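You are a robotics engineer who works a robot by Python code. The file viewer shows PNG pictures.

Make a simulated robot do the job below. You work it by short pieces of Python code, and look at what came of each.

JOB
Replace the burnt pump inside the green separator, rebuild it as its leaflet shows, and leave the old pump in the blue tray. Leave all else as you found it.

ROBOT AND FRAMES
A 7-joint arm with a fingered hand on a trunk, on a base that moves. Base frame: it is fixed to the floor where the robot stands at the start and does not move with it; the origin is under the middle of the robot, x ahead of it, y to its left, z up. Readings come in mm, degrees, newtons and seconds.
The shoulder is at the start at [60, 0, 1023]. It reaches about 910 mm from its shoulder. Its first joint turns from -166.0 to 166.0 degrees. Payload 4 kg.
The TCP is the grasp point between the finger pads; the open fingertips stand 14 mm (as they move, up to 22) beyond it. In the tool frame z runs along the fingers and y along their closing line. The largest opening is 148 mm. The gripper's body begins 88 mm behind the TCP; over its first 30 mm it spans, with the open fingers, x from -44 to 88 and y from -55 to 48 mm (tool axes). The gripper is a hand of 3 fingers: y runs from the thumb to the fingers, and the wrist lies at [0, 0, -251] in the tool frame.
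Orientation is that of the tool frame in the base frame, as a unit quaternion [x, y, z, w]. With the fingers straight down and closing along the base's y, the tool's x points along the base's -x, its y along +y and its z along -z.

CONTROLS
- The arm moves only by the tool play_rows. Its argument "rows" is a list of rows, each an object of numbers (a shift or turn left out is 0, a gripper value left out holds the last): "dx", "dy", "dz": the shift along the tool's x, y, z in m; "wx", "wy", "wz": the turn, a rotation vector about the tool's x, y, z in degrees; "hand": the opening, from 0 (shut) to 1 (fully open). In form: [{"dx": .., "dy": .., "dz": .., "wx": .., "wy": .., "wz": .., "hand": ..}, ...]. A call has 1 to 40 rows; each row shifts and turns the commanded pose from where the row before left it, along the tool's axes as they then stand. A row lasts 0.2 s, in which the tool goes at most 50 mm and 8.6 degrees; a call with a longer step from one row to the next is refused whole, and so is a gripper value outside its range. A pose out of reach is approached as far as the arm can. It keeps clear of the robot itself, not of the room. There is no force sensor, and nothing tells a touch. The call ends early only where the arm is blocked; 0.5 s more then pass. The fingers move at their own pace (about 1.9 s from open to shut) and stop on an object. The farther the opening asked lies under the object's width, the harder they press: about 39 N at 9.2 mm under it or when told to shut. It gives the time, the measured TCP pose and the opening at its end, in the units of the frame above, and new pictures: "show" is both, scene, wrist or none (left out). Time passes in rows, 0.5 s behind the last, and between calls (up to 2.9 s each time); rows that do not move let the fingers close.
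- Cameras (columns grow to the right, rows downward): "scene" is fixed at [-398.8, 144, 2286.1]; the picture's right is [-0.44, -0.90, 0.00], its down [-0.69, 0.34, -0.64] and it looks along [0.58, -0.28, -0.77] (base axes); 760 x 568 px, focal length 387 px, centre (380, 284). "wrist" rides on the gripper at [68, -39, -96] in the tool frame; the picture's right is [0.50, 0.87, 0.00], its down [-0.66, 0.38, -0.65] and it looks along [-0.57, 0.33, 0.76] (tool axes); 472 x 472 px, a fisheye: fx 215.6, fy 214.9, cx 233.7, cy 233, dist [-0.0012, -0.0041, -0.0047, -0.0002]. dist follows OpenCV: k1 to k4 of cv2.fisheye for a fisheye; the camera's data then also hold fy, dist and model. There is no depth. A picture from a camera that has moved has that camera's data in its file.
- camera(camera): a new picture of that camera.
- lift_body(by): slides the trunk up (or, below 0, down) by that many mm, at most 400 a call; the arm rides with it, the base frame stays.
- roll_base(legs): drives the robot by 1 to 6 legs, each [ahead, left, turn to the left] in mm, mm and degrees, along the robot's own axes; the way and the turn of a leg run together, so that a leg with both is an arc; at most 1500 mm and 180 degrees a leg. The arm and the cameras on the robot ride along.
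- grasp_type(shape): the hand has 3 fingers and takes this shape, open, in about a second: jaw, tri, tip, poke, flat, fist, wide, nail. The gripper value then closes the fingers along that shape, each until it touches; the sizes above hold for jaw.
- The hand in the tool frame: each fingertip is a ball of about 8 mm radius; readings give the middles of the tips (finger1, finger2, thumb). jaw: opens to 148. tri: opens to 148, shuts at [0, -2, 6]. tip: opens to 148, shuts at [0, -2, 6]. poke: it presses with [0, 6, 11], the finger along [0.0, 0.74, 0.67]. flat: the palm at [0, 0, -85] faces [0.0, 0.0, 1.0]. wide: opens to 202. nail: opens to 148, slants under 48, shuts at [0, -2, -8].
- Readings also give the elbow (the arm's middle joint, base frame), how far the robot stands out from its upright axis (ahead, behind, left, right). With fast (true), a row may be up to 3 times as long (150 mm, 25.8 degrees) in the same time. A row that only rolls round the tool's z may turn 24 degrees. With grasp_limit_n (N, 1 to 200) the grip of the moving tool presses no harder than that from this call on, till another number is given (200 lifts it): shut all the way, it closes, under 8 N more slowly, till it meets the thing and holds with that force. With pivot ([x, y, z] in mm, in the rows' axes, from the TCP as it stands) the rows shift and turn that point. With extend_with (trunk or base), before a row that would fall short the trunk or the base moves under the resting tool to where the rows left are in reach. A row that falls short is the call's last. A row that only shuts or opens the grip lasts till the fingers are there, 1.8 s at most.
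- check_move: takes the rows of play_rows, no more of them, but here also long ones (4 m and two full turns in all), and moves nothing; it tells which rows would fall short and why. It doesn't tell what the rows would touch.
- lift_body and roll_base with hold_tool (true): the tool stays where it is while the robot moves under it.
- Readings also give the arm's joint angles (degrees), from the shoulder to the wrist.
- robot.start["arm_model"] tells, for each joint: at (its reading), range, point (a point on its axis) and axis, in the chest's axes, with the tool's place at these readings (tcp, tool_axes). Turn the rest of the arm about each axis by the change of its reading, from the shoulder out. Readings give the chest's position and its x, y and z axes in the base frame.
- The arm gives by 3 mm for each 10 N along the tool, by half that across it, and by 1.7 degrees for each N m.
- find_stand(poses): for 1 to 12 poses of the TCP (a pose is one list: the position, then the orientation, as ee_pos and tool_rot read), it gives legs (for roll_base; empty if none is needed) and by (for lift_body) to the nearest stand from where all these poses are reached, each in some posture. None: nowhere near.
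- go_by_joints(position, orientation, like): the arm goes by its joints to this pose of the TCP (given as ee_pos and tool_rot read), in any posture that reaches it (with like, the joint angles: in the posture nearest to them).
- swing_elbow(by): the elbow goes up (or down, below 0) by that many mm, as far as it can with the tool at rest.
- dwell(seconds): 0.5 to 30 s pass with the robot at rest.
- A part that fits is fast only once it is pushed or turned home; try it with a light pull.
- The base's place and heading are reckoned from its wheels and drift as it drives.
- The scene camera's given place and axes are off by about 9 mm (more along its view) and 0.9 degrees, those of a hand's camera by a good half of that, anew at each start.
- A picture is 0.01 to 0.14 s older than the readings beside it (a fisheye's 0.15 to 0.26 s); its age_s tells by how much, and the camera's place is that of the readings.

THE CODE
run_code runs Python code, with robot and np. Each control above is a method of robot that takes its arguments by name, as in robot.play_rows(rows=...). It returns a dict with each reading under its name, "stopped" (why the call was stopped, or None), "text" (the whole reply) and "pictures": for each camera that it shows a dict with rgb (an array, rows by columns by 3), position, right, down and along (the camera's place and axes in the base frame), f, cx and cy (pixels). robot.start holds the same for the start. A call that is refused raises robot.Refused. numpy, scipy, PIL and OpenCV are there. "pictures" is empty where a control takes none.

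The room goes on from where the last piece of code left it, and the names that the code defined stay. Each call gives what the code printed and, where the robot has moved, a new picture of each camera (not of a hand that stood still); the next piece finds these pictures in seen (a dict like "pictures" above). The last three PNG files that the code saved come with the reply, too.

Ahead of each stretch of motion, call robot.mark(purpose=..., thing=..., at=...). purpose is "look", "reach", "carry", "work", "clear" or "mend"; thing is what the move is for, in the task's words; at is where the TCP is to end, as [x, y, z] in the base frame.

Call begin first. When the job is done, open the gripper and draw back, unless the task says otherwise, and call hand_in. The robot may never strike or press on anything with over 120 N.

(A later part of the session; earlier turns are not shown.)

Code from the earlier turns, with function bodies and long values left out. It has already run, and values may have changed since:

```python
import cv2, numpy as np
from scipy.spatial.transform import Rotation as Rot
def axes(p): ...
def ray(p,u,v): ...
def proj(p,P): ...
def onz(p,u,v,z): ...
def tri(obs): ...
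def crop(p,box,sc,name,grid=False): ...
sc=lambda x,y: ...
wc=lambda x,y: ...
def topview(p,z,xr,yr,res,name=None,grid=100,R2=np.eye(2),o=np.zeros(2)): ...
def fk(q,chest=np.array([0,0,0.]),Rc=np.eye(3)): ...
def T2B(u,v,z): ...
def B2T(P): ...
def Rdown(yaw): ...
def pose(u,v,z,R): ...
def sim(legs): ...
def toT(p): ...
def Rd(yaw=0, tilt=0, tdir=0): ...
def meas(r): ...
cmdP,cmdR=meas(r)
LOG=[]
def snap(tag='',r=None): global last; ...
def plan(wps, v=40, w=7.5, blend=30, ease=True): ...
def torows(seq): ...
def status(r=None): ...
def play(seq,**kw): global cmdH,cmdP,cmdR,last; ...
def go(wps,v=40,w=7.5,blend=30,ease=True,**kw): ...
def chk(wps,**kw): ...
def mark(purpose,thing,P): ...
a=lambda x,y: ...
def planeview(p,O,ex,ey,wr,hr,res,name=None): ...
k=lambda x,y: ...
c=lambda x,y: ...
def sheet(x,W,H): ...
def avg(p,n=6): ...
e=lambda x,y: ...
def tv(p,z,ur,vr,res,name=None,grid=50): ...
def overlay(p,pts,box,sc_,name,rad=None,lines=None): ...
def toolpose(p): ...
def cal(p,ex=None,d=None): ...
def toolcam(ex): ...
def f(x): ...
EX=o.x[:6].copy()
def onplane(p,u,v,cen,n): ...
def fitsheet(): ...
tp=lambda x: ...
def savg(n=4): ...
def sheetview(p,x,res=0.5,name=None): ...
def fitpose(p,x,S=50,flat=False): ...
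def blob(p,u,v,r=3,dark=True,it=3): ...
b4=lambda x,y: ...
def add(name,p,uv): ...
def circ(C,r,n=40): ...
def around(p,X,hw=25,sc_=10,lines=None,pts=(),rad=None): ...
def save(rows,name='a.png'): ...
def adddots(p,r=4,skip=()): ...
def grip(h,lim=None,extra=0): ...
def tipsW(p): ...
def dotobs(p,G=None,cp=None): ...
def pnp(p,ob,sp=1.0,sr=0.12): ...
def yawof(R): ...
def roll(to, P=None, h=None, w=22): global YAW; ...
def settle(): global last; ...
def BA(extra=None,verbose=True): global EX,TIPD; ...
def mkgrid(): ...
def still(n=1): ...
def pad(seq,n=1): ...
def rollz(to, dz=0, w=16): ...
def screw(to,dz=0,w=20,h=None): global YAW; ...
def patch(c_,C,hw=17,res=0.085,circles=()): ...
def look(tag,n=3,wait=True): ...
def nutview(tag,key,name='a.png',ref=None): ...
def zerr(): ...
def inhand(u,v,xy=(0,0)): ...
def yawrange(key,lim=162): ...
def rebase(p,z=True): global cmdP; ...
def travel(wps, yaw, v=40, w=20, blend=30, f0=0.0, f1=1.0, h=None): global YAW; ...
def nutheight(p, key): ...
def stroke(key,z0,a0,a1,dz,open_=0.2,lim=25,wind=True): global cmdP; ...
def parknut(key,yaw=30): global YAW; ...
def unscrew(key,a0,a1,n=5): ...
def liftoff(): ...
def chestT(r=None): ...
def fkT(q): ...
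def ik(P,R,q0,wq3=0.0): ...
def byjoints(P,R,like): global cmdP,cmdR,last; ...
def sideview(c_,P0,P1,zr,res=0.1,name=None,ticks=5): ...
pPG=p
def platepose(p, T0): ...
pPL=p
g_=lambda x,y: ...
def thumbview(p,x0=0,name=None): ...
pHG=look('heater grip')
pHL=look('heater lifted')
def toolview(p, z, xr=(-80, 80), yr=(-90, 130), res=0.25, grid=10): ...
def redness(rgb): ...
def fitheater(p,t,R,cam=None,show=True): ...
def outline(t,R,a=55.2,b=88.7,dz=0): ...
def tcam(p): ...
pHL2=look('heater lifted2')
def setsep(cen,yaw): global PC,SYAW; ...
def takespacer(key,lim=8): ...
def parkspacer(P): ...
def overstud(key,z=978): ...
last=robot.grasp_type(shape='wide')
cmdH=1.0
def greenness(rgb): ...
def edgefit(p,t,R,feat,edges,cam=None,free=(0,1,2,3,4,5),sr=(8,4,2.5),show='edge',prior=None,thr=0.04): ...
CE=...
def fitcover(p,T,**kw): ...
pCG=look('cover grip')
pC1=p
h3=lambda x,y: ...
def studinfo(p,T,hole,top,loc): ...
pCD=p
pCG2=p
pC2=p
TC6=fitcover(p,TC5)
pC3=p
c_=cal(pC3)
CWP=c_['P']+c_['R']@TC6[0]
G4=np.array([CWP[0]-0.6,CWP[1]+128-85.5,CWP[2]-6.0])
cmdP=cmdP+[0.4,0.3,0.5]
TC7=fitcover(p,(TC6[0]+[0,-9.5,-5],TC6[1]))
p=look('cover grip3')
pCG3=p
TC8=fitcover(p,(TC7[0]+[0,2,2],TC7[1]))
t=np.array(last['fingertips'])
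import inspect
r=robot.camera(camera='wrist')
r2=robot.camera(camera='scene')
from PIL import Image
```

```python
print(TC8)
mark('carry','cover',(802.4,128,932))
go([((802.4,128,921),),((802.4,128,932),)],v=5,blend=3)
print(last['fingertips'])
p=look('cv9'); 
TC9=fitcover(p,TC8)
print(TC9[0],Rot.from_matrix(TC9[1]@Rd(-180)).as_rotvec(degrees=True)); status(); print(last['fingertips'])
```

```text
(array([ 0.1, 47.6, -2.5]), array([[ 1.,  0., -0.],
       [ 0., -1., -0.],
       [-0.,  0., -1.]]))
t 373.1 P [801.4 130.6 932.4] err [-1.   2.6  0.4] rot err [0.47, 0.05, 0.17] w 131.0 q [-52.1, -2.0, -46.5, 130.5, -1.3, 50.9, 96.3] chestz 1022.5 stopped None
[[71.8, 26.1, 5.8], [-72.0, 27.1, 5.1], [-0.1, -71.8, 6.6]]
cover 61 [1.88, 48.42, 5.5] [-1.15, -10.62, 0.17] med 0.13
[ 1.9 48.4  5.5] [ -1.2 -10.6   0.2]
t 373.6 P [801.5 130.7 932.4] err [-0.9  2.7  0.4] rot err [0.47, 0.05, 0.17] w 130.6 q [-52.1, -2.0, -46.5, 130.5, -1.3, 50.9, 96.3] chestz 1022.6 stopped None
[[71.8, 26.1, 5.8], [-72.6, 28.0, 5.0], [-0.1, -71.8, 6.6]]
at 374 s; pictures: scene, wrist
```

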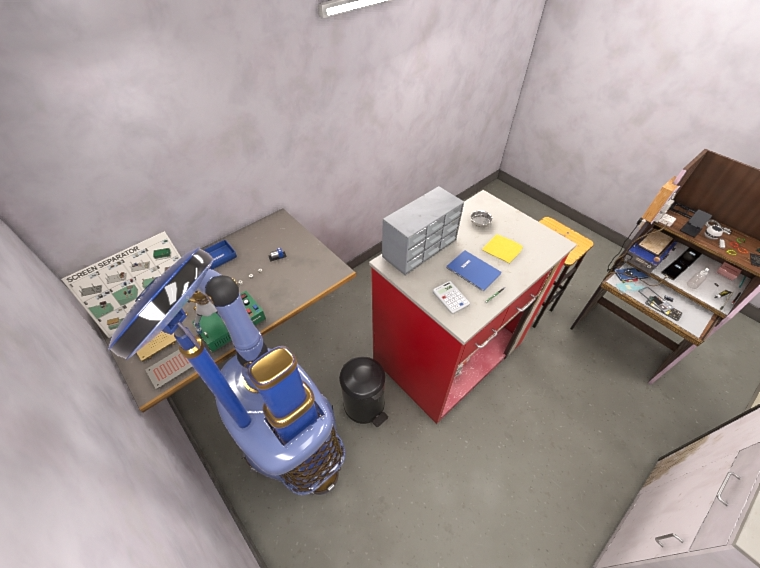

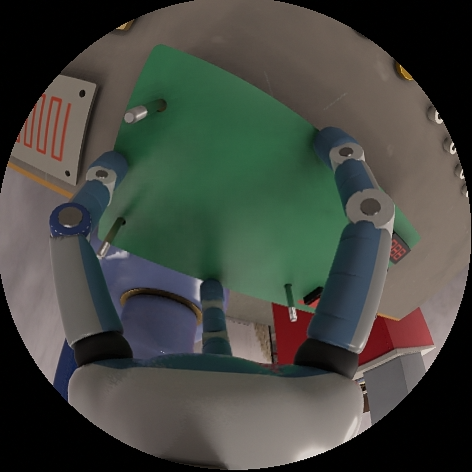

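```python
print(CE)
Image.fromarray(np.clip(p['rgb'],0,255).astype(np.uint8)).resize((1180,1180),Image.LANCZOS).save('w.png')
for z0 in (2,5,8,11):
    T=fitcover(p,(np.array([0.,48,z0]),TC8[1]))
print(last['text'])
```

```text
[((73.6, np.int64(10), 0), (1, 0, 0)), ((73.6, np.int64(13), 0), (1, 0, 0)), ((73.6, np.int64(16), 0), (1, 0, 0)), ((73.6, np.int64(19), 0), (1, 0, 0)), ((73.6, np.int64(22), 0), (1, 0, 0)), ((73.6, np.int64(25), 0), (1, 0, 0)), ((73.6, np.int64(28), 0), (1, 0, 0)), ((73.6, np.int64(31), 0), (1, 0, 0)), ((73.6, np.int64(34), 0), (1, 0, 0)), ((73.6, np.int64(37), 0), (1, 0, 0)), ((73.6, np.int64(40), 0), (1, 0, 0)), ((73.6, np.int64(43), 0), (1, 0, 0)), ((73.6, np.int64(46), 0), (1, 0, 0)), ((73.6, np.int64(49), 0), (1, 0, 0)), ((73.6, np.int64(52), 0), (1, 0, 0)), ((73.6, np.int64(55), 0), (1, 0, 0)), ((73.6, np.int64(58), 0), (1, 0, 0)), ((73.6, np.int64(61), 0), (1, 0, 0)), ((73.6, np.int64(64), 0), (1, 0, 0)), ((73.6, np.int64(67), 0), (1, 0, 0)), ((73.6, np.int64(70), 0), (1, 0, 0)), ((73.6, np.int64(73), 0), (1, 0, 0)), ((73.6, np.int64(76), 0), (1, 0, 0)), ((73.6, np.int64(79), 0), (1, 0, 0)), ((73.6, np.int64(82), 0), (1, 0, 0)), ((73.6, np.int64(85), 0), (1, 0, 0)), ((73.6, np.int64(88), 0), (1, 0, 0)), ((73.6, np.int64(91), 0), (1, 0, 0)), ((73.6, np.int64(94), 0), (1, 0, 0)), ((73.6, np.int64(97), 0), (1, 0, 0)), ((73.6, np.int64(100), 0), (1, 0, 0)), ((73.6, np.int64(103), 0), (1, 0, 0)), ((73.6, np.int64(106), 0), (1, 0, 0)), ((73.6, np.int64(109), 0), (1, 0, 0)), ((73.6, np.int64(112), 0), (1, 0, 0)), ((73.6, np.int64(115), 0), (1, 0, 0)), ((73.6, np.int64(118), 0), (1, 0, 0)), ((73.6, np.int64(121), 0), (1, 0, 0)), ((-73.6, np.int64(-122), 0), (-1, 0, 0)), ((-73.6, np.int64(-119), 0), (-1, 0, 0)), ((-73.6, np.int64(-116), 0), (-1, 0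, 0)), ((-73.6, np.int64(-113), 0), (-1, 0, 0)), ((-73.6, np.int64(-110), 0), (-1, 0, 0)), ((-73.6, np.int64(-107), 0), (-1, 0, 0)), ((-73.6, np.int64(-104), 0), (-1, 0, 0)), ((-73.6, np.int64(-101), 0), (-1, 0, 0)), ((-73.6, np.int64(-98), 0), (-1, 0, 0)), ((-73.6, np.int64(-95), 0), (-1, 0, 0)), ((-73.6, np.int64(-92), 0), (-1, 0, 0)), ((-73.6, np.int64(-89), 0), (-1, 0, 0)), ((-73.6, np.int64(-86), 0), (-1, 0, 0)), ((-73.6, np.int64(-83), 0), (-1, 0, 0)), ((-73.6, np.int64(-80), 0), (-1, 0, 0)), ((-73.6, np.int64(-77), 0), (-1, 0, 0)), ((-73.6, np.int64(-74), 0), (-1, 0, 0)), ((-73.6, np.int64(-71), 0), (-1, 0, 0)), ((-73.6, np.int64(-68), 0), (-1, 0, 0)), ((-73.6, np.int64(-65), 0), (-1, 0, 0)), ((-73.6, np.int64(-62), 0), (-1, 0, 0)), ((-73.6, np.int64(-59), 0), (-1, 0, 0)), ((-73.6, np.int64(-56), 0), (-1, 0, 0)), ((-73.6, np.int64(-53), 0), (-1, 0, 0)), ((-73.6, np.int64(-50), 0), (-1, 0, 0)), ((-73.6, np.int64(-47), 0), (-1, 0, 0)), ((-73.6, np.int64(-44), 0), (-1, 0, 0)), ((-73.6, np.int64(-41), 0), (-1, 0, 0)), ((-73.6, np.int64(-38), 0), (-1, 0, 0)), ((-73.6, np.int64(-35), 0), (-1, 0, 0)), ((-73.6, np.int64(-32), 0), (-1, 0, 0)), ((-73.6, np.int64(-29), 0), (-1, 0, 0)), ((-73.6, np.int64(-26), 0), (-1, 0, 0)), ((-73.6, np.int64(-23), 0), (-1, 0, 0)), ((-73.6, np.int64(-20), 0), (-1, 0, 0)), ((-73.6, np.int64(-17), 0), (-1, 0, 0)), ((-73.6, np.int64(-14), 0), (-1, 0, 0)), ((-73.6, np.int64(-11), 0), (-1, 0, 0)), ((-73.6, np.int64(-8), 0), (-1, 0, 0)), ((-73.6, np.int64(-5), 0), (-1, 0, 0)), ((-73.6, np.int64(-2), 0), (-1, 0, 0)), ((-73.6, np.int64(1), 0), (-1, 0, 0)), ((-73.6, np.int64(4), 0), (-1, 0, 0)), ((-73.6, np.int64(7), 0), (-1, 0, 0)), ((-73.6, np.int64(10), 0), (-1, 0, 0)), ((-73.6, np.int64(13), 0), (-1, 0, 0)), ((-73.6, np.int64(16), 0), (-1, 0, 0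)), ((-73.6, np.int64(19), 0), (-1, 0, 0)), ((-73.6, np.int64(22), 0), (-1, 0, 0)), ((-73.6, np.int64(25), 0), (-1, 0, 0)), ((-73.6, np.int64(28), 0), (-1, 0, 0)), ((-73.6, np.int64(31), 0), (-1, 0, 0)), ((-73.6, np.int64(34), 0), (-1, 0, 0)), ((-73.6, np.int64(37), 0), (-1, 0, 0)), ((-73.6, np.int64(40), 0), (-1, 0, 0)), ((-73.6, np.int64(43), 0), (-1, 0, 0)), ((-73.6, np.int64(46), 0), (-1, 0, 0)), ((-73.6, np.int64(49), 0), (-1, 0, 0)), ((-73.6, np.int64(52), 0), (-1, 0, 0)), ((-73.6, np.int64(55), 0), (-1, 0, 0)), ((-73.6, np.int64(58), 0), (-1, 0, 0)), ((-73.6, np.int64(61), 0), (-1, 0, 0)), ((-73.6, np.int64(64), 0), (-1, 0, 0)), ((-73.6, np.int64(67), 0), (-1, 0, 0)), ((-73.6, np.int64(70), 0), (-1, 0, 0)), ((-73.6, np.int64(73), 0), (-1, 0, 0)), ((-73.6, np.int64(76), 0), (-1, 0, 0)), ((-73.6, np.int64(79), 0), (-1, 0, 0)), ((-73.6, np.int64(82), 0), (-1, 0, 0)), ((-73.6, np.int64(85), 0), (-1, 0, 0)), ((-73.6, np.int64(88), 0), (-1, 0, 0)), ((-73.6, np.int64(91), 0), (-1, 0, 0)), ((-73.6, np.int64(94), 0), (-1, 0, 0)), ((-73.6, np.int64(97), 0), (-1, 0, 0)), ((-73.6, np.int64(100), 0), (-1, 0, 0)), ((-73.6, np.int64(103), 0), (-1, 0, 0)), ((-73.6, np.int64(106), 0), (-1, 0, 0)), ((-73.6, np.int64(109), 0), (-1, 0, 0)), ((-73.6, np.int64(112), 0), (-1, 0, 0)), ((-73.6, np.int64(115), 0), (-1, 0, 0)), ((-73.6, np.int64(118), 0), (-1, 0, 0)), ((-73.6, np.int64(121), 0), (-1, 0, 0)), ((np.int64(-68), 128.0, 0), (0, 1, 0)), ((np.int64(-65), 128.0, 0), (0, 1, 0)), ((np.int64(-62), 128.0, 0), (0, 1, 0)), ((np.int64(-59), 128.0, 0), (0, 1, 0)), ((np.int64(-56), 128.0, 0), (0, 1, 0)), ((np.int64(-53), 128.0, 0), (0, 1, 0)), ((np.int64(-50), 128.0, 0), (0, 1, 0)), ((np.int64(-47), 128.0, 0), (0, 1, 0)), ((np.int64(-44), 128.0, 0), (0, 1, 0)), ((np.int64(-41), 128.0, 0), (0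, 1, 0)), ((np.int64(-38), 128.0, 0), (0, 1, 0)), ((np.int64(-35), 128.0, 0), (0, 1, 0)), ((np.int64(-32), 128.0, 0), (0, 1, 0)), ((np.int64(-29), 128.0, 0), (0, 1, 0)), ((np.int64(-26), 128.0, 0), (0, 1, 0)), ((np.int64(-23), 128.0, 0), (0, 1, 0)), ((np.int64(-20), 128.0, 0), (0, 1, 0)), ((np.int64(-17), 128.0, 0), (0, 1, 0)), ((np.int64(-14), 128.0, 0), (0, 1, 0)), ((np.int64(-11), 128.0, 0), (0, 1, 0)), ((np.int64(-8), 128.0, 0), (0, 1, 0)), ((np.int64(-5), 128.0, 0), (0, 1, 0)), ((np.int64(-2), 128.0, 0), (0, 1, 0)), ((np.int64(1), 128.0, 0), (0, 1, 0)), ((np.int64(4), 128.0, 0), (0, 1, 0)), ((np.int64(7), 128.0, 0), (0, 1, 0)), ((np.int64(10), 128.0, 0), (0, 1, 0)), ((np.int64(13), 128.0, 0), (0, 1, 0)), ((np.int64(16), 128.0, 0), (0, 1, 0)), ((np.int64(19), 128.0, 0), (0, 1, 0)), ((np.int64(22), 128.0, 0), (0, 1, 0)), ((np.int64(25), 128.0, 0), (0, 1, 0)), ((np.int64(28), 128.0, 0), (0, 1, 0)), ((np.int64(31), 128.0, 0), (0, 1, 0)), ((np.int64(34), 128.0, 0), (0, 1, 0)), ((np.int64(37), 128.0, 0), (0, 1, 0)), ((np.int64(40), 128.0, 0), (0, 1, 0)), ((np.int64(43), 128.0, 0), (0, 1, 0)), ((np.int64(46), 128.0, 0), (0, 1, 0)), ((np.int64(49), 128.0, 0), (0, 1, 0)), ((np.int64(52), 128.0, 0), (0, 1, 0)), ((np.int64(55), 128.0, 0), (0, 1, 0)), ((np.int64(58), 128.0, 0), (0, 1, 0)), ((np.int64(61), 128.0, 0), (0, 1, 0)), ((np.int64(64), 128.0, 0), (0, 1, 0)), ((np.int64(67), 128.0, 0), (0, 1, 0))]
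cover 105 [1.6, 46.08, -10.08] [-0.85, 13.87, -0.11] med 0.12
cover 129 [0.38, 50.74, 10.21] [-0.81, -0.06, 0.06] med 0.11
cover 132 [0.38, 50.72, 10.34] [-0.81, -0.16, 0.06] med 0.1
cover 132 [0.38, 50.72, 10.33] [-0.81, -0.15, 0.06] med 0.1
time_s: 373.6
ee_pos: [736.2, 342.7, 932.4]
tool_rot: [0.99, 0.138, -0.001, -0.004]
gripper_width: 130.6
shape: wide
fingertips: [[71.8, 26.1, 5.8], [-72.6, 28.0, 5.0], [-0.1, -71.8, 6.6]]
joint angles: [-52.1, -2.0, -46.5, 130.5, -1.3, 50.9, 96.3]
elbow: [482.4, 235.5, 1361.2]
trunk travel left (down, up): [-458.0, 132.0]
robot x, y, heading: [395.1, 220.3, 15.5]
stands out: [455.0, 335.0, 340.0, 313.0]
chest position: [396.5, 219.3, 1022.6]
chest axes: [[0.9631, 0.269, 0.0], [-0.269, 0.9631, -0.001], [-0.0003, 0.001, 1.0]]
at 374 s; pictures: w.png
```

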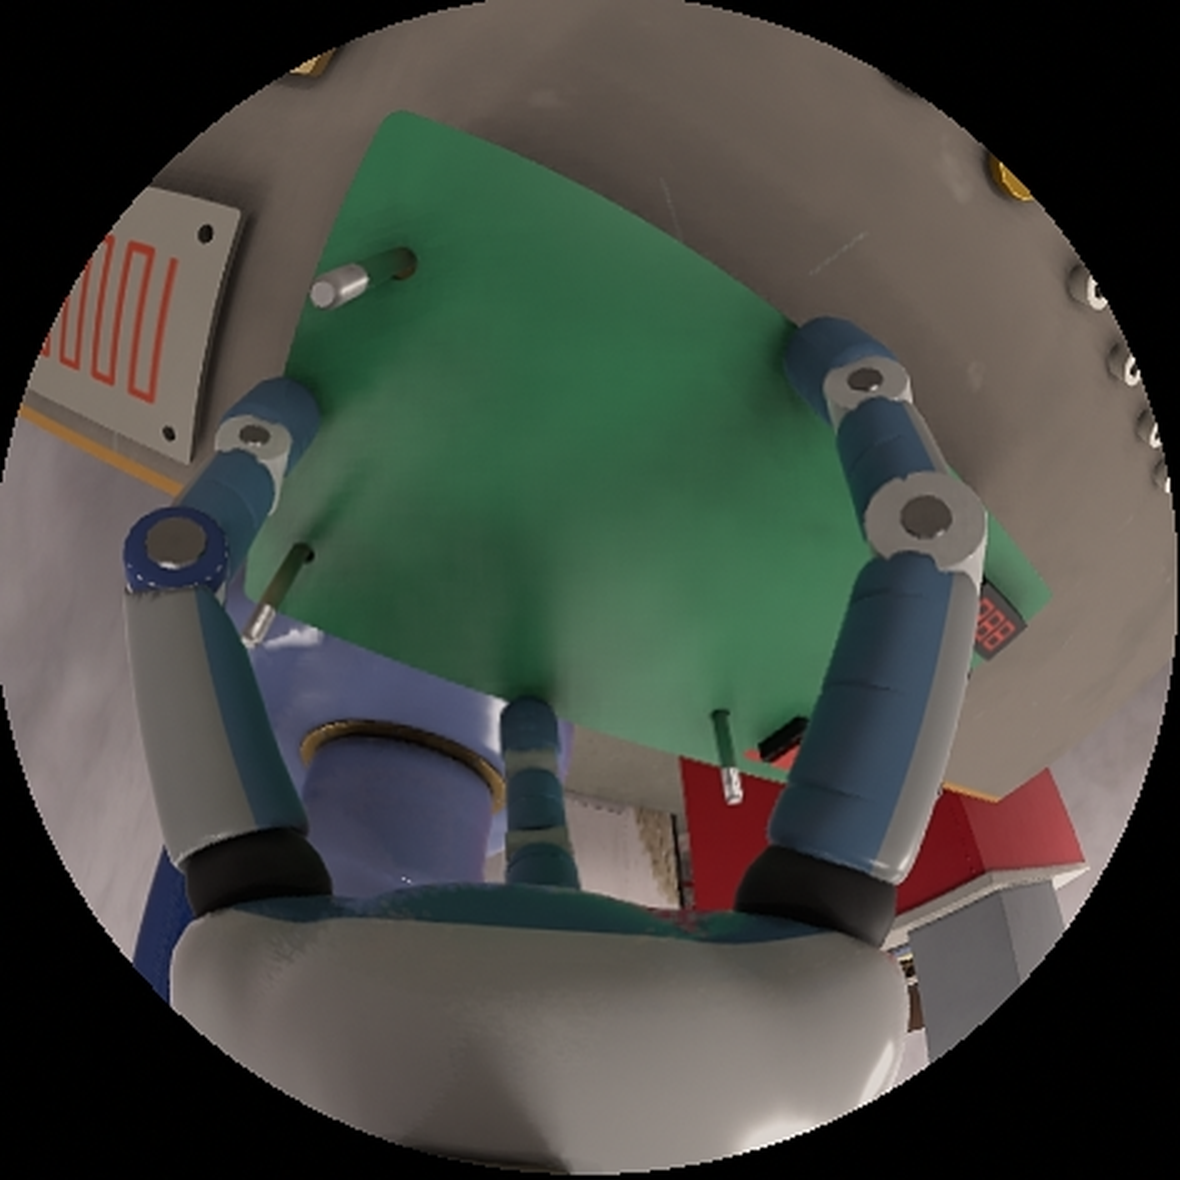

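```python
for q in LOG[-11:]:
    print(q['tag'],'cP',q['cP'],'err',np.round(q['P']-q['cP'],1),'rot',np.round(Rot.from_matrix(q['R']@q['cR'].T).as_rotvec(degrees=True),2).tolist(),'tips',q['tips'].tolist())
for q in (pPG,pPL,pHG,pHL,pHL2):
    print(q['tag'],'cP',q['cP'],'err',np.round(q['P']-q['cP'],1),'rot',np.round(Rot.from_matrix(q['R']@q['cR'].T).as_rotvec(degrees=True),2).tolist(),'tips',q['tips'].tolist())
save([[thumbview(q,9) for q in (pCD,pCG2,pCG3)]],'a.png')
save([[cv2.resize(q['rgb'],(708,708),interpolation=cv2.INTER_CUBIC) for q in (pCD,pCG2)],[cv2.resize(q['rgb'],(708,708),interpolation=cv2.INTER_CUBIC) for q in (pC2,pC3)]],'b.png')
```

```text
cover above cP [801.3 125.  955. ] err [-2.2  0.6  0.1] rot [0.02, 0.11, 0.04] tips [[93.0, 54.7, -9.6], [-95.3, 55.3, -11.7], [0.2, -108.8, -14.3]]
cover straddle cP [801.6 125.2 910. ] err [-0.8  0.8  0.6] rot [0.02, 0.11, 0.04] tips [[86.4, 51.2, -5.9], [-87.7, 51.3, -7.5], [0.3, -100.4, -6.7]]
cover grip cP [801.6 125.2 910. ] err [0.1 3.3 2.6] rot [-0.02, -0.11, 0.04] tips [[82.1, 42.7, -2.0], [-78.9, 40.8, 0.1], [0.6, -87.9, 1.2]]
cover up 1 cP [801.6 130.2 928. ] err [-2.1  1.5  0.3] rot [-0.52, -0.39, -0.07] tips [[75.2, 40.8, 2.0], [-75.4, 39.1, 1.6], [-0.1, -85.1, 2.8]]
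cover down cP [801.6 130.2 912. ] err [ 0.3  1.1 -0.9] rot [-0.1, 0.13, 0.04] tips [[87.2, 49.5, -7.0], [-86.5, 50.6, -6.3], [0.1, -101.0, -7.8]]
cover grip2 cP [801.6 130.2 908. ] err [0.9 1.8 1.9] rot [0.23, -0.03, 0.17] tips [[80.4, 37.9, -1.0], [-79.7, 37.3, -1.4], [-0.4, -83.5, 2.2]]
cover up 2 cP [802.1 133.2 920. ] err [0.7 0.3 0.7] rot [0.1, -0.13, 0.17] tips [[81.0, 45.3, -1.4], [-82.1, 44.5, -1.0], [0.2, -93.8, -2.2]]
cover state cP [802.1 133.2 920. ] err [-0.2  0.1  1.6] rot [-0.23, 0.03, 0.04] tips [[79.9, 44.3, 0.5], [-81.5, 45.0, 0.6], [-0.2, -87.0, 3.8]]
cover straddle3 cP [802.4 124.  917. ] err [-0.7 -0.2  0.4] rot [0.02, 0.11, 0.04] tips [[88.0, 50.6, -7.4], [-87.7, 50.8, -6.9], [0.1, -101.1, -8.9]]
cover grip3 cP [802.4 124.  917. ] err [-0.6  4.2  4.6] rot [0.1, -0.13, 0.28] tips [[79.2, 37.1, 1.4], [-79.6, 38.2, 0.9], [0.2, -87.1, 1.6]]
cv9 cP [802.4 128.  932. ] err [-0.9  2.7  0.4] rot [0.47, 0.05, 0.17] tips [[71.8, 26.1, 5.8], [-72.6, 28.0, 5.0], [-0.1, -71.8, 6.6]]
plate grip cP [801.9 150.1 953.5] err [-0.9 -1.  -0.7] rot [0.07, -0.36, -0.07] tips [[61.5, 33.9, 7.0], [-61.3, 32.9, 6.2], [-0.1, -70.5, 6.5]]
plate lifted cP [801.9 150.1 978.5] err [ 0.5 -0.1 -1. ] rot [0.02, 0.11, 0.17] tips [[61.3, 35.5, 7.1], [-60.0, 33.9, 5.8], [0.7, -69.2, 7.9]]
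heater grip cP [802.7 149.3 942.3] err [ 1.1  5.7 -2. ] rot [0.23, -0.03, 0.17] tips [[53.1, 20.3, 6.0], [-54.2, 20.9, 6.0], [-0.6, -61.9, 8.3]]
heater lifted cP [802.7 149.3 974.3] err [-0.4 -0.8 -1.7] rot [0.13, 0.1, 0.04] tips [[46.8, 23.3, 2.6], [-47.0, 23.5, 3.1], [-0.4, -51.9, 6.0]]
heater lifted2 cP [802.7 149.3 974.3] err [-0.4 -0.8 -1.7] rot [0.13, 0.1, 0.04] tips [[46.8, 23.3, 2.6], [-46.7, 24.0, 3.1], [0.1, -52.4, 4.9]]
at 374 s; pictures: a.png, b.png
```

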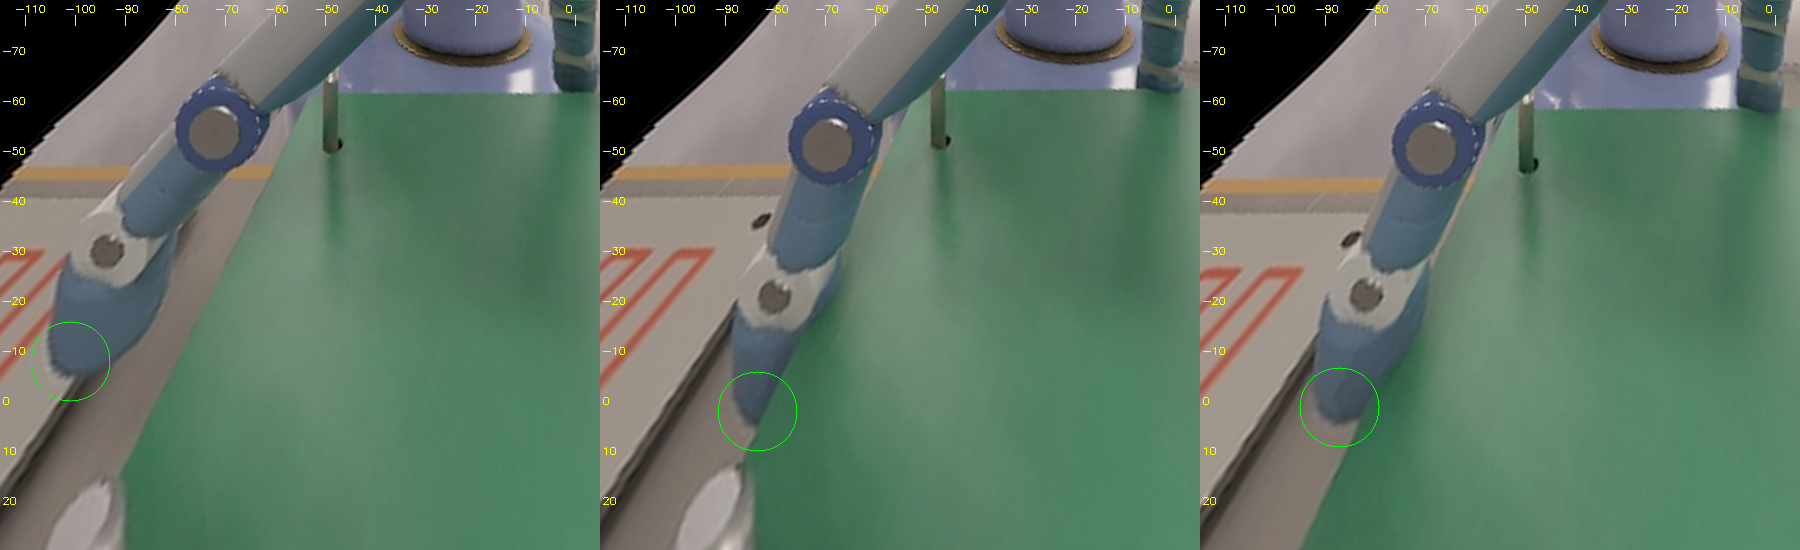

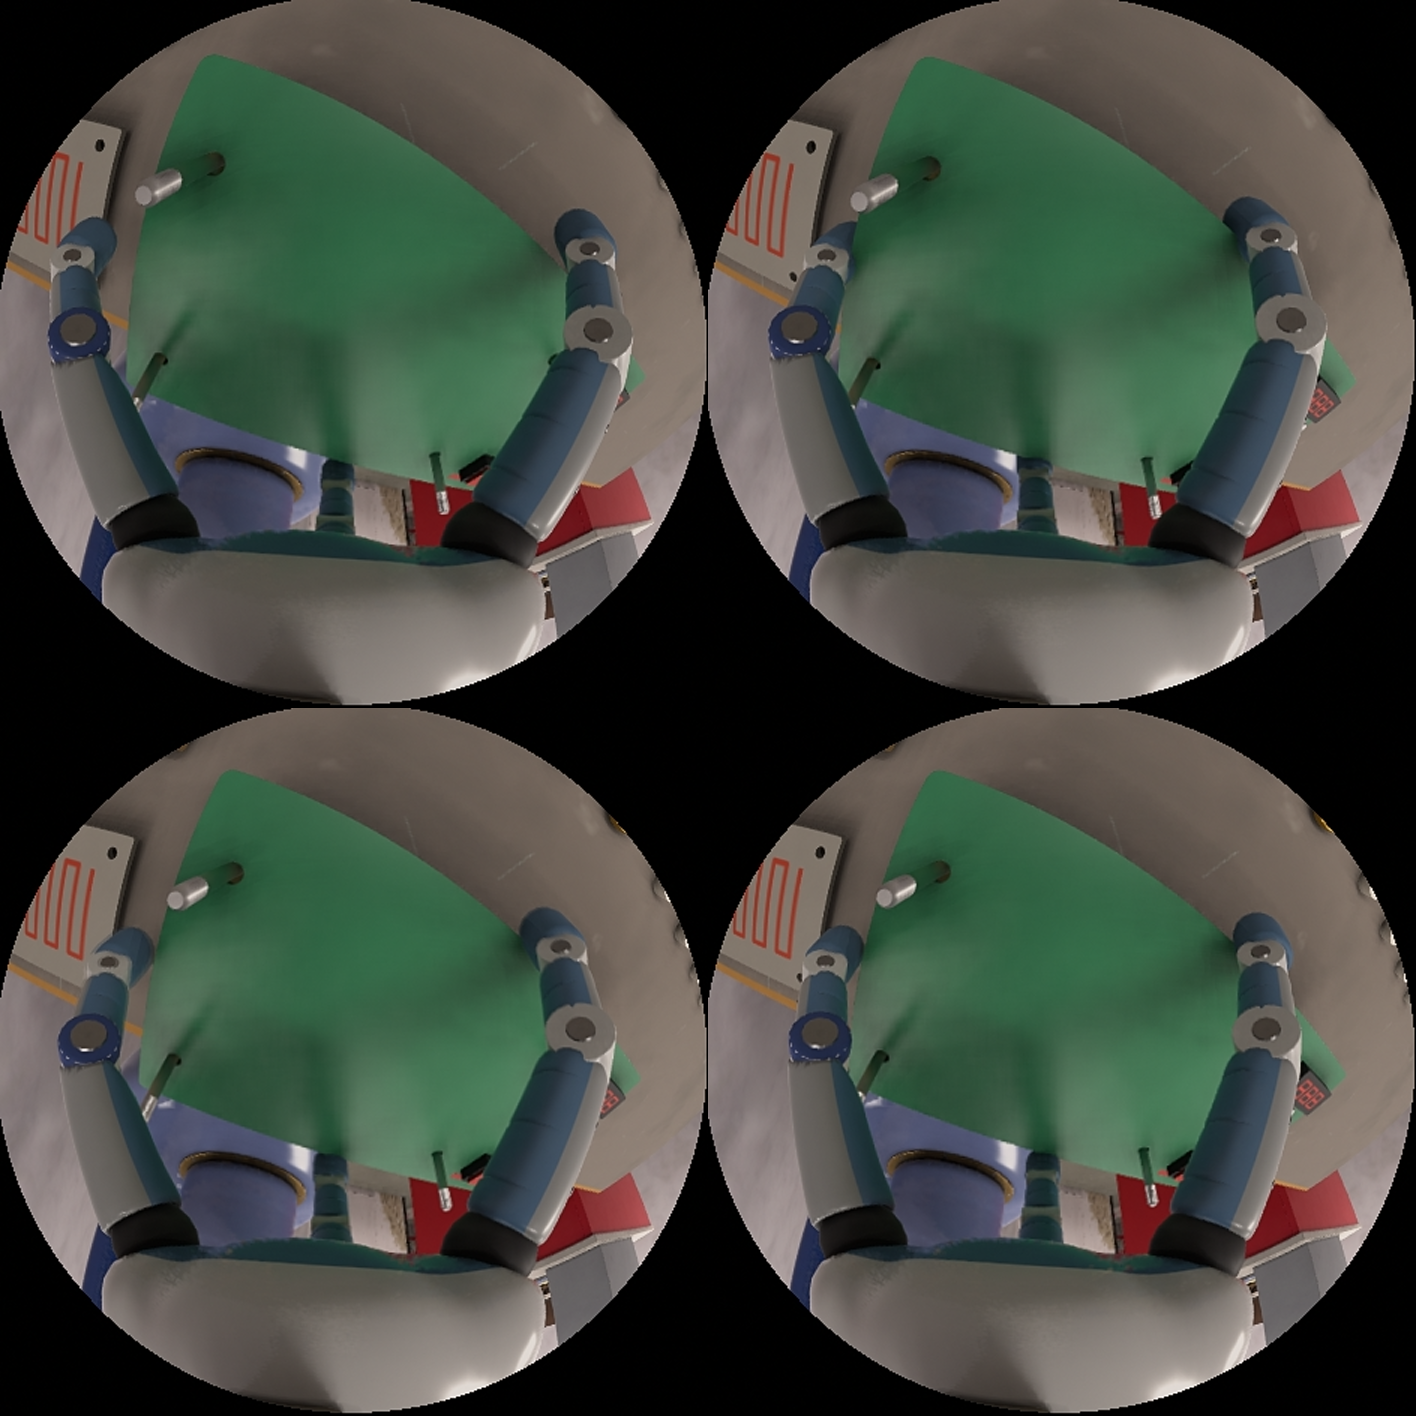

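```python
def tv2(p,x0=0):
    q=dict(toolcam(EX));q['rgb']=p['rgb'];r=0.1
    im=np.ascontiguousarray(planeview(q,np.array([x0,0,0.]),np.array([0,1,0.]),np.array([0,0,-1.]),(-115,-60),(-15,55),r));im=(255*(im/255.)**0.7).astype(np.uint8)
    for y in range(-110,-60,10): cv2.putText(im,str(y),(int((y+115)/r)-10,12),0,0.4,(255,255,0),1);cv2.line(im,(int((y+115)/r),15),(int((y+115)/r),700),(200,200,0),1)
    for z in range(-50,20,10): cv2.putText(im,str(z),(2,int((55+z)/r)+4),0,0.4,(255,255,0),1);cv2.line(im,(30,int((55+z)/r)),(550,int((55+z)/r)),(200,200,0),1)
    t=p['tips'][2];cv2.circle(im,(int((t[1]+115)/r),int((55+t[2])/r)),4,(0,255,0),-1);return im
save([[tv2(q) for q in (pCD,pC2,pC3)],[tv2(q) for q in (pCG,pCG2,pCG3)]],'a.png')
print([(i,q['tag'],np.round(q['P']).tolist()) for i,q in enumerate(LOG)])
```

```text
[(0, 'arrive', [780.0, 2.0, 1057.0]), (1, 'leaf', [1166.0, 290.0, 1023.0]), (2, 'hook', [1211.0, 291.0, 1106.0]), (3, 'pull1', [1233.0, 293.0, 1064.0]), (4, 'pull2', [1191.0, 294.0, 1064.0]), (5, 'sep high', [851.0, 120.0, 1126.0]), (6, 'sep low', [851.0, 118.0, 1025.0]), (7, 'nut1 above', [851.0, 48.0, 979.0]), (8, 'nut1 above', [851.0, 48.0, 979.0]), (9, 'nut1 grip', [848.0, 48.0, 948.0]), (10, 'nut1 pull', [849.0, 48.0, 954.0]), (11, 'nut1 wound', [848.0, 47.0, 957.0]), (12, 'nut1 wound2', [848.0, 47.0, 957.0]), (13, 'nut1 turned 90', [847.0, 47.0, 949.0]), (14, 'nut1 turned 205', [846.0, 48.0, 951.0]), (15, 'nut1 turned 310', [846.0, 47.0, 951.0]), (16, 'nut1 634', [847.0, 47.0, 953.0]), (17, 'nut1 634b', [847.0, 47.0, 953.0]), (18, 'nut1 958', [846.0, 48.0, 952.0]), (19, 'nut1 1282', [847.0, 46.0, 952.0]), (20, 'z', [846.0, 47.0, 957.0]), (21, 'nut1 over table', [993.0, 50.0, 867.0]), (22, 'nut1 parked', [995.0, 53.0, 877.0]), (23, 'FR above', [759.0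, 44.0, 968.0]), (24, 'z', [759.0, 50.0, 950.0]), (25, 'z', [758.0, 49.0, 950.0]), (26, 'z', [758.0, 49.0, 951.0]), (27, 'z', [759.0, 51.0, 952.0]), (28, 'z', [759.0, 49.0, 955.0]), (29, 'FR lifted', [758.0, 49.0, 973.0]), (30, 'over table', [994.0, 108.0, 860.0]), (31, 'parked FR', [997.0, 104.0, 875.0]), (32, 'FL above', [759.0, 199.0, 969.0]), (33, 'z', [760.0, 202.0, 952.0]), (34, 'z', [760.0, 203.0, 952.0]), (35, 'z', [760.0, 203.0, 952.0]), (36, 'z', [760.0, 203.0, 952.0]), (37, 'z', [759.0, 203.0, 956.0]), (38, 'over table', [992.0, 220.0, 862.0]), (39, 'parked FL', [996.0, 214.0, 877.0]), (40, 'BL above', [846.0, 199.0, 969.0]), (41, 'z', [848.0, 201.0, 952.0]), (42, 'z', [847.0, 203.0, 952.0]), (43, 'z', [849.0, 204.0, 953.0]), (44, 'z', [848.0, 205.0, 952.0]), (45, 'z', [846.0, 204.0, 955.0]), (46, 'over table', [997.0, 161.0, 864.0]), (47, 'parked BL', [994.0, 160.0, 874.0]), (48, 'plate above', [801.0, 150.0, 979.0]), (49, 'plate grip', [801.0, 149.0, 953.0]), (50, 'plate lifted', [802.0, 150.0, 977.0]), (51, 'plate over rest', [923.0, 389.0, 881.0]), (52, 'plate on rest', [923.0, 389.0, 869.0]), (53, 'top plate on rest', [922.0, 389.0, 958.0]), (54, 'heater above', [802.0, 150.0, 980.0]), (55, 'heater grip', [804.0, 155.0, 940.0]), (56, 'heater lifted', [802.0, 149.0, 973.0]), (57, 'heater lifted2', [802.0, 149.0, 973.0]), (58, 'heater over rest', [773.0, 400.0, 877.0]), (59, 'heater released', [774.0, 403.0, 866.0]), (60, 'FL spacer above', [759.0, 204.0, 979.0]), (61, 'spacer FL lifted', [758.0, 194.0, 970.0]), (62, 'over table', [996.0, -182.0, 863.0]), (63, 'spacer parked', [996.0, -179.0, 880.0]), (64, 'BL above', [845.0, 193.0, 977.0]), (65, 'spacer BL lifted', [847.0, 195.0, 972.0]), (66, 'over table', [996.0, -122.0, 865.0]), (67, 'spacer parked', [997.0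, -125.0, 880.0]), (68, 'FR above', [756.0, 40.0, 977.0]), (69, 'spacer FR lifted', [757.0, 40.0, 973.0]), (70, 'over table', [996.0, -72.0, 864.0]), (71, 'spacer parked', [995.0, -68.0, 882.0]), (72, 'BR above', [844.0, 42.0, 978.0]), (73, 'spacer BR lifted', [846.0, 41.0, 972.0]), (74, 'over table', [996.0, -15.0, 863.0]), (75, 'spacer parked', [994.0, -14.0, 881.0]), (76, 'cover above', [799.0, 126.0, 955.0]), (77, 'cover straddle', [801.0, 126.0, 911.0]), (78, 'cover grip', [802.0, 128.0, 913.0]), (79, 'cover up 1', [799.0, 132.0, 928.0]), (80, 'cover down', [802.0, 131.0, 911.0]), (81, 'cover grip2', [803.0, 132.0, 910.0]), (82, 'cover up 2', [803.0, 134.0, 921.0]), (83, 'cover state', [802.0, 133.0, 922.0]), (84, 'cover straddle3', [802.0, 124.0, 917.0]), (85, 'cover grip3', [802.0, 128.0, 922.0]), (86, 'cv9', [801.0, 131.0, 932.0])]
at 374 s; pictures: a.png
```

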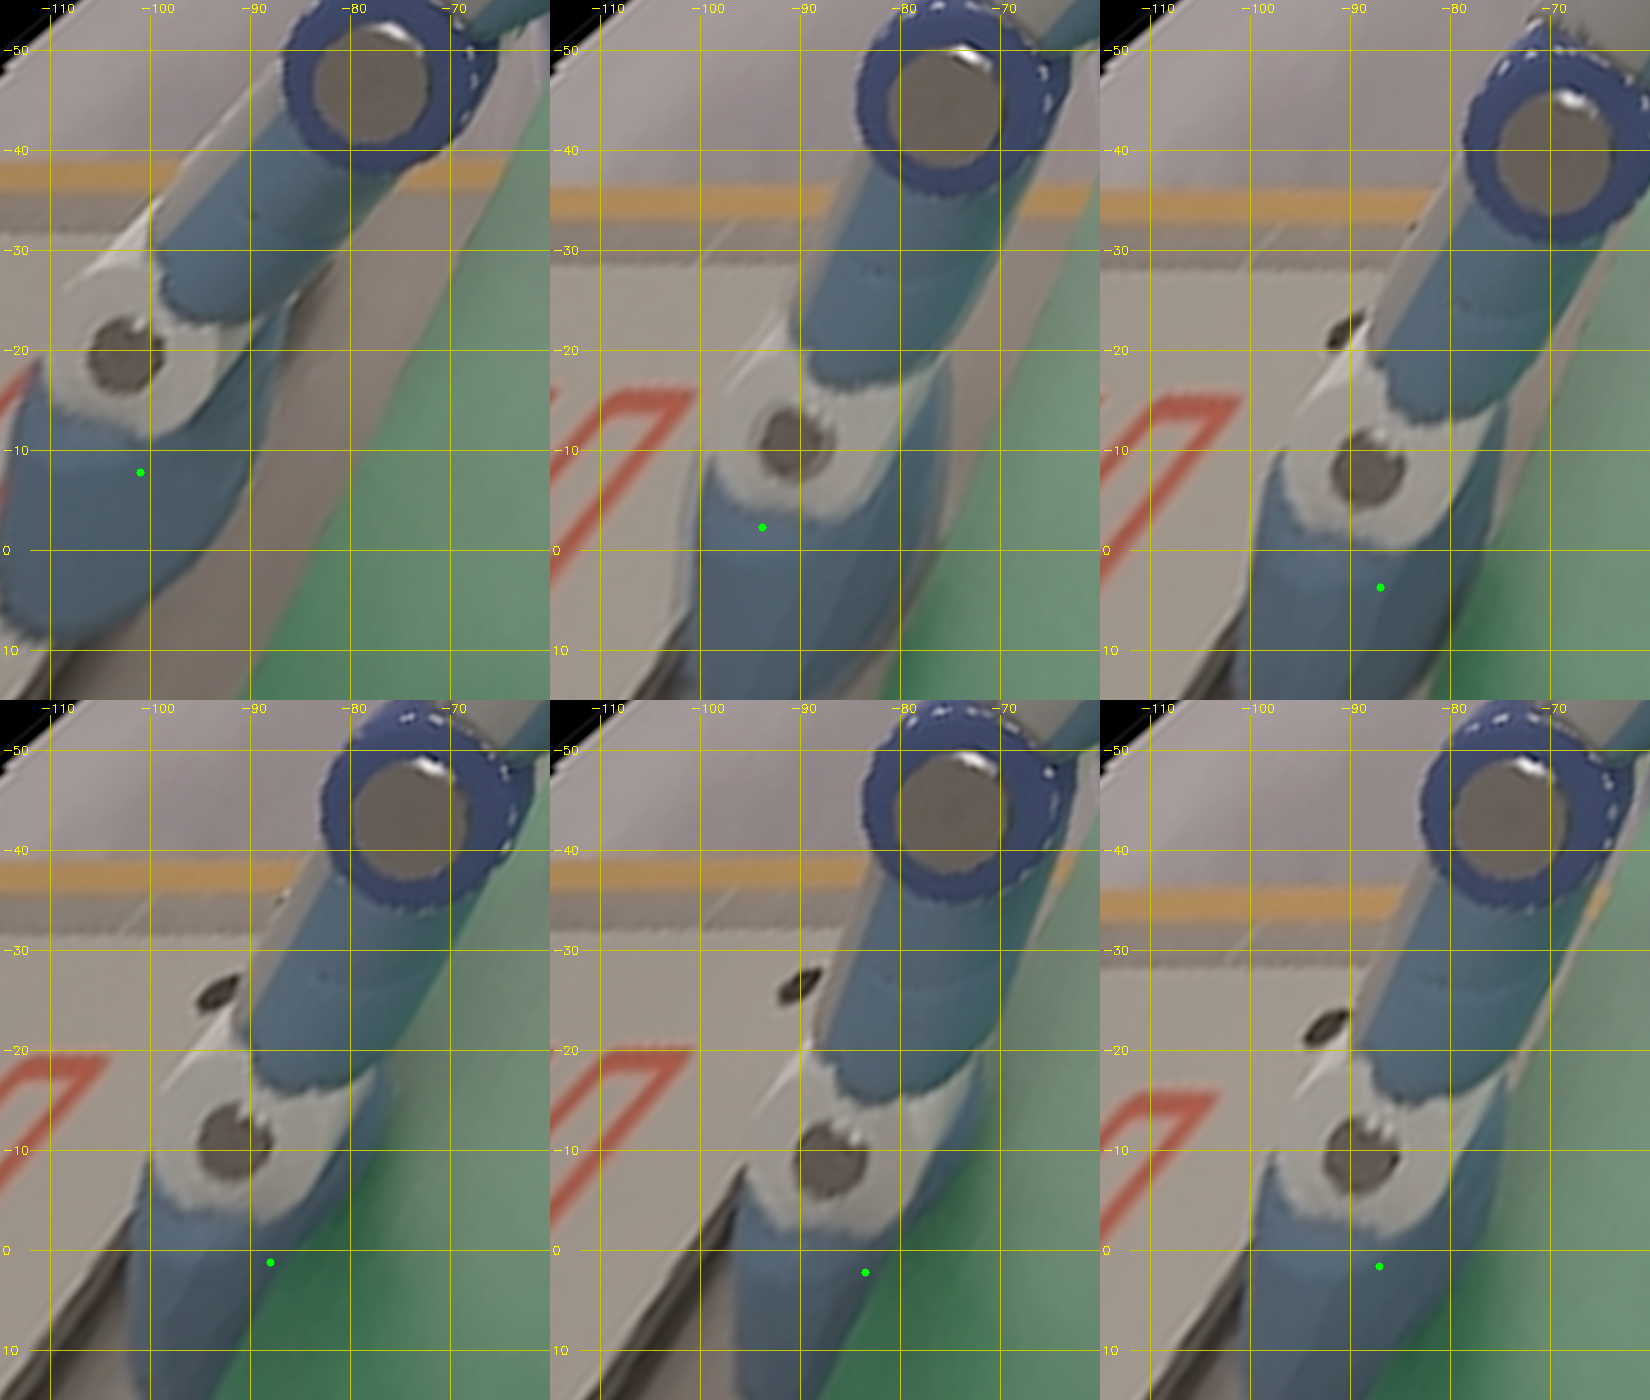

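```python
mark('mend','cover',(802.6,126,905.5))
grip(0.93)
go([((802.6,126,905.5),)],v=12)
p=look('cover straddle4'); print(last['fingertips'])
T=fitcover(p,(np.array([0.,46,-16]),TC8[1]))
print(np.round(cal(p)['P']+cal(p)['R']@T[0],1))
```

```text
t 375.0 P [801.1 128.6 930.9] err [-1.3  0.6 -1.1] rot err [0.0, 0.0, 0.17] w 187.0 q [-52.1, -2.0, -46.5, 130.8, -1.9, 50.7, 96.5] chestz 1021.5 stopped None
tips [[88.7, 50.4, -7.4], [-86.8, 50.8, -7.0], [-0.3, -101.9, -8.3]] r [102.  100.6 101.9] mid [ 0.5 -0.2 -7.6]
t 376.2 P [801.8 125.4 905.9] err [-0.8 -0.6  0.4] rot err [0.0, 0.0, 0.04] w 186.8 q [-50.7, 2.3, -47.1, 133.1, 2.4, 45.4, 91.8] chestz 1021.5 stopped None
[[88.7, 50.4, -7.4], [-86.8, 50.8, -7.0], [-0.3, -101.9, -8.3]]
cover 153 [1.06, 45.63, -16.73] [-0.33, 0.17, 0.12] med 0.15
[803.   80.6 922.4]
at 377 s; pictures: scene, wrist
```

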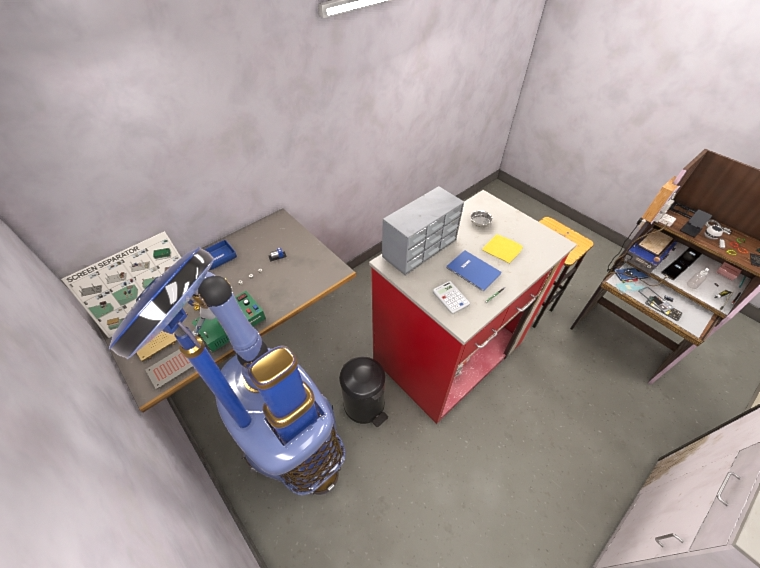

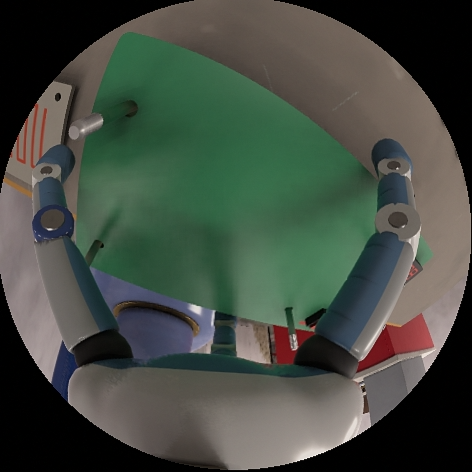

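```python
mark('reach','cover',(803.5,126,905.5))
play([(np.array([803.5,126,905.5]),cmdR,0.9)],grasp_limit_n=12)
grip(0,12)
p=look('cover g4 12N'); T=fitcover(p,T); print(last['fingertips'])
```

```text
t 377.4 P [802.5 125.3 905.9] err [-1.  -0.7  0.4] rot err [0.0, 0.0, 0.04] w 180.1 q [-50.6, 2.5, -47.1, 133.0, 2.6, 45.4, 91.5] chestz 1021.4 stopped None
t 378.6 P [803.1 126.5 906.7] err [-0.4  0.5  1.2] rot err [-0.21, 0.14, 0.04] w 174.7 q [-50.9, 2.4, -46.9, 132.8, 2.1, 45.7, 92.3] chestz 1021.5 stopped None
tips [[81.8, 45.3, -1.7], [-83.2, 45.6, -2.3], [-0.2, -88.4, 1.2]] r [93.5 94.9 88.4] mid [-0.5  0.8 -0.9]
cover 137 [0.13, 50.71, -19.84] [-0.09, 3.41, 0.06] med 0.17
[[81.8, 45.3, -1.7], [-82.6, 45.3, -2.8], [-0.2, -88.4, 1.2]]
at 379 s; pictures: scene, wrist
```

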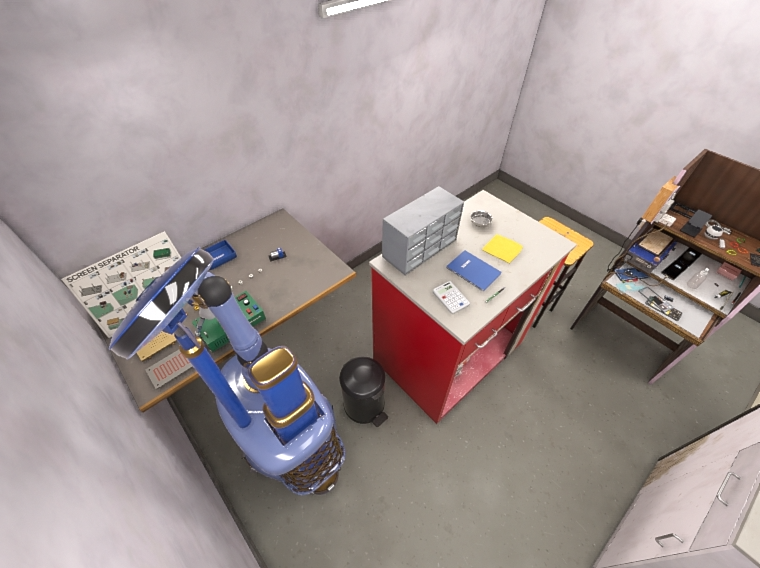

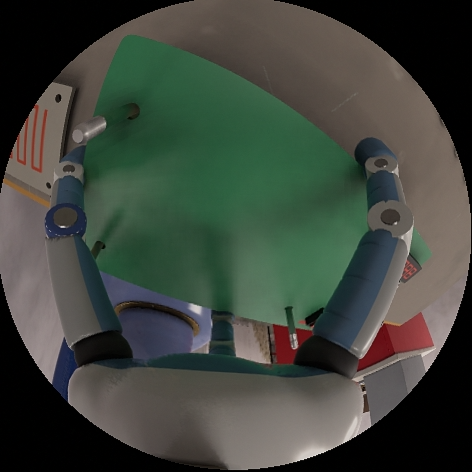

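```python
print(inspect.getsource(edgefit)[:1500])
T0=(np.array([0.,47,-15.5]),Rd(-180).T)
for y in (46,48,50):
    T=fitcover(p,(np.array([0.,y,-15.5]),Rd(-180).T),free=(0,1,2,5))
T=fitcover(p,T)
HOL=np.array([[43.5,110.3,0],[-43.5,110.3,0],[43.5,-41,0],[-43.5,-41,0]])
def showcov(p,T,name='a.png'):
    c=tcam(p);t,R=T
    im=cv2.resize(p['rgb'],None,fx=3,fy=3,interpolation=cv2.INTER_CUBIC)
    X=np.array([e[0] for e in CE],float)
    a=np.linspace(0,2*np.pi,12,endpoint=False)
    X=np.vstack([X]+[h+3.75*np.c_[np.cos(a),np.sin(a),0*a] for h in HOL])
    for uv in proj(c,t+X@R.T): cv2.circle(im,(int(uv[0]*3+1),int(uv[1]*3+1)),1,(255,255,0),-1)
    Image.fromarray(im[:1100]).save(name)
showcov(p,T)
```

```text
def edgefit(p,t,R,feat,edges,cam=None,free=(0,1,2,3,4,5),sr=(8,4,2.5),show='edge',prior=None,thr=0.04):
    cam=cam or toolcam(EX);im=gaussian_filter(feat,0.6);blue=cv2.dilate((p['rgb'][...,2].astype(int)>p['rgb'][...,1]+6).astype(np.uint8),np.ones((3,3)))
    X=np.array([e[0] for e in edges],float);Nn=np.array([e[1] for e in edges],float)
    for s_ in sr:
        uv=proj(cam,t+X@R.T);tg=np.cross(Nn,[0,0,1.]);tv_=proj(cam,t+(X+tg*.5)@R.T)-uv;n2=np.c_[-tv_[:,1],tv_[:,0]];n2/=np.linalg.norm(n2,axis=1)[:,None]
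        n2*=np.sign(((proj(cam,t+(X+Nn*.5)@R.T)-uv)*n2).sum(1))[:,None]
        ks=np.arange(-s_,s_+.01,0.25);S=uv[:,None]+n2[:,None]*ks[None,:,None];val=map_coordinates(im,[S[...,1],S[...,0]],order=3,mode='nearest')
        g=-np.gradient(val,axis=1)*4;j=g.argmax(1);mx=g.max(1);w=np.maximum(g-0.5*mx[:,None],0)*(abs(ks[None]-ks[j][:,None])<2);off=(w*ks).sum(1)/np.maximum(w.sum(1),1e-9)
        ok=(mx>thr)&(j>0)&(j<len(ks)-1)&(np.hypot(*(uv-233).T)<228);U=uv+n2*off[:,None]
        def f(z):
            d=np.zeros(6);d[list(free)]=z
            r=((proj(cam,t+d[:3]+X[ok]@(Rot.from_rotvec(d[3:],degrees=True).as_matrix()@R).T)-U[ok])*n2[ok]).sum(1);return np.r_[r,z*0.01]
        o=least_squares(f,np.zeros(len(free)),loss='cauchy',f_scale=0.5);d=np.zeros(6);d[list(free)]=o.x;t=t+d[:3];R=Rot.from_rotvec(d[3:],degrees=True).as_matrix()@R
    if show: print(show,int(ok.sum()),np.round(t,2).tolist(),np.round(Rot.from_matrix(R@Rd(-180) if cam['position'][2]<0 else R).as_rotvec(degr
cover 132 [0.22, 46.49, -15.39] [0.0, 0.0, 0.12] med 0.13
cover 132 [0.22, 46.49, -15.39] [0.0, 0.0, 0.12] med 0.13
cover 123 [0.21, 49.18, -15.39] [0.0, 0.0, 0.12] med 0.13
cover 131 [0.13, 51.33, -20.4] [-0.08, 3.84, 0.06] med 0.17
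at 379 s; pictures: a.png
```

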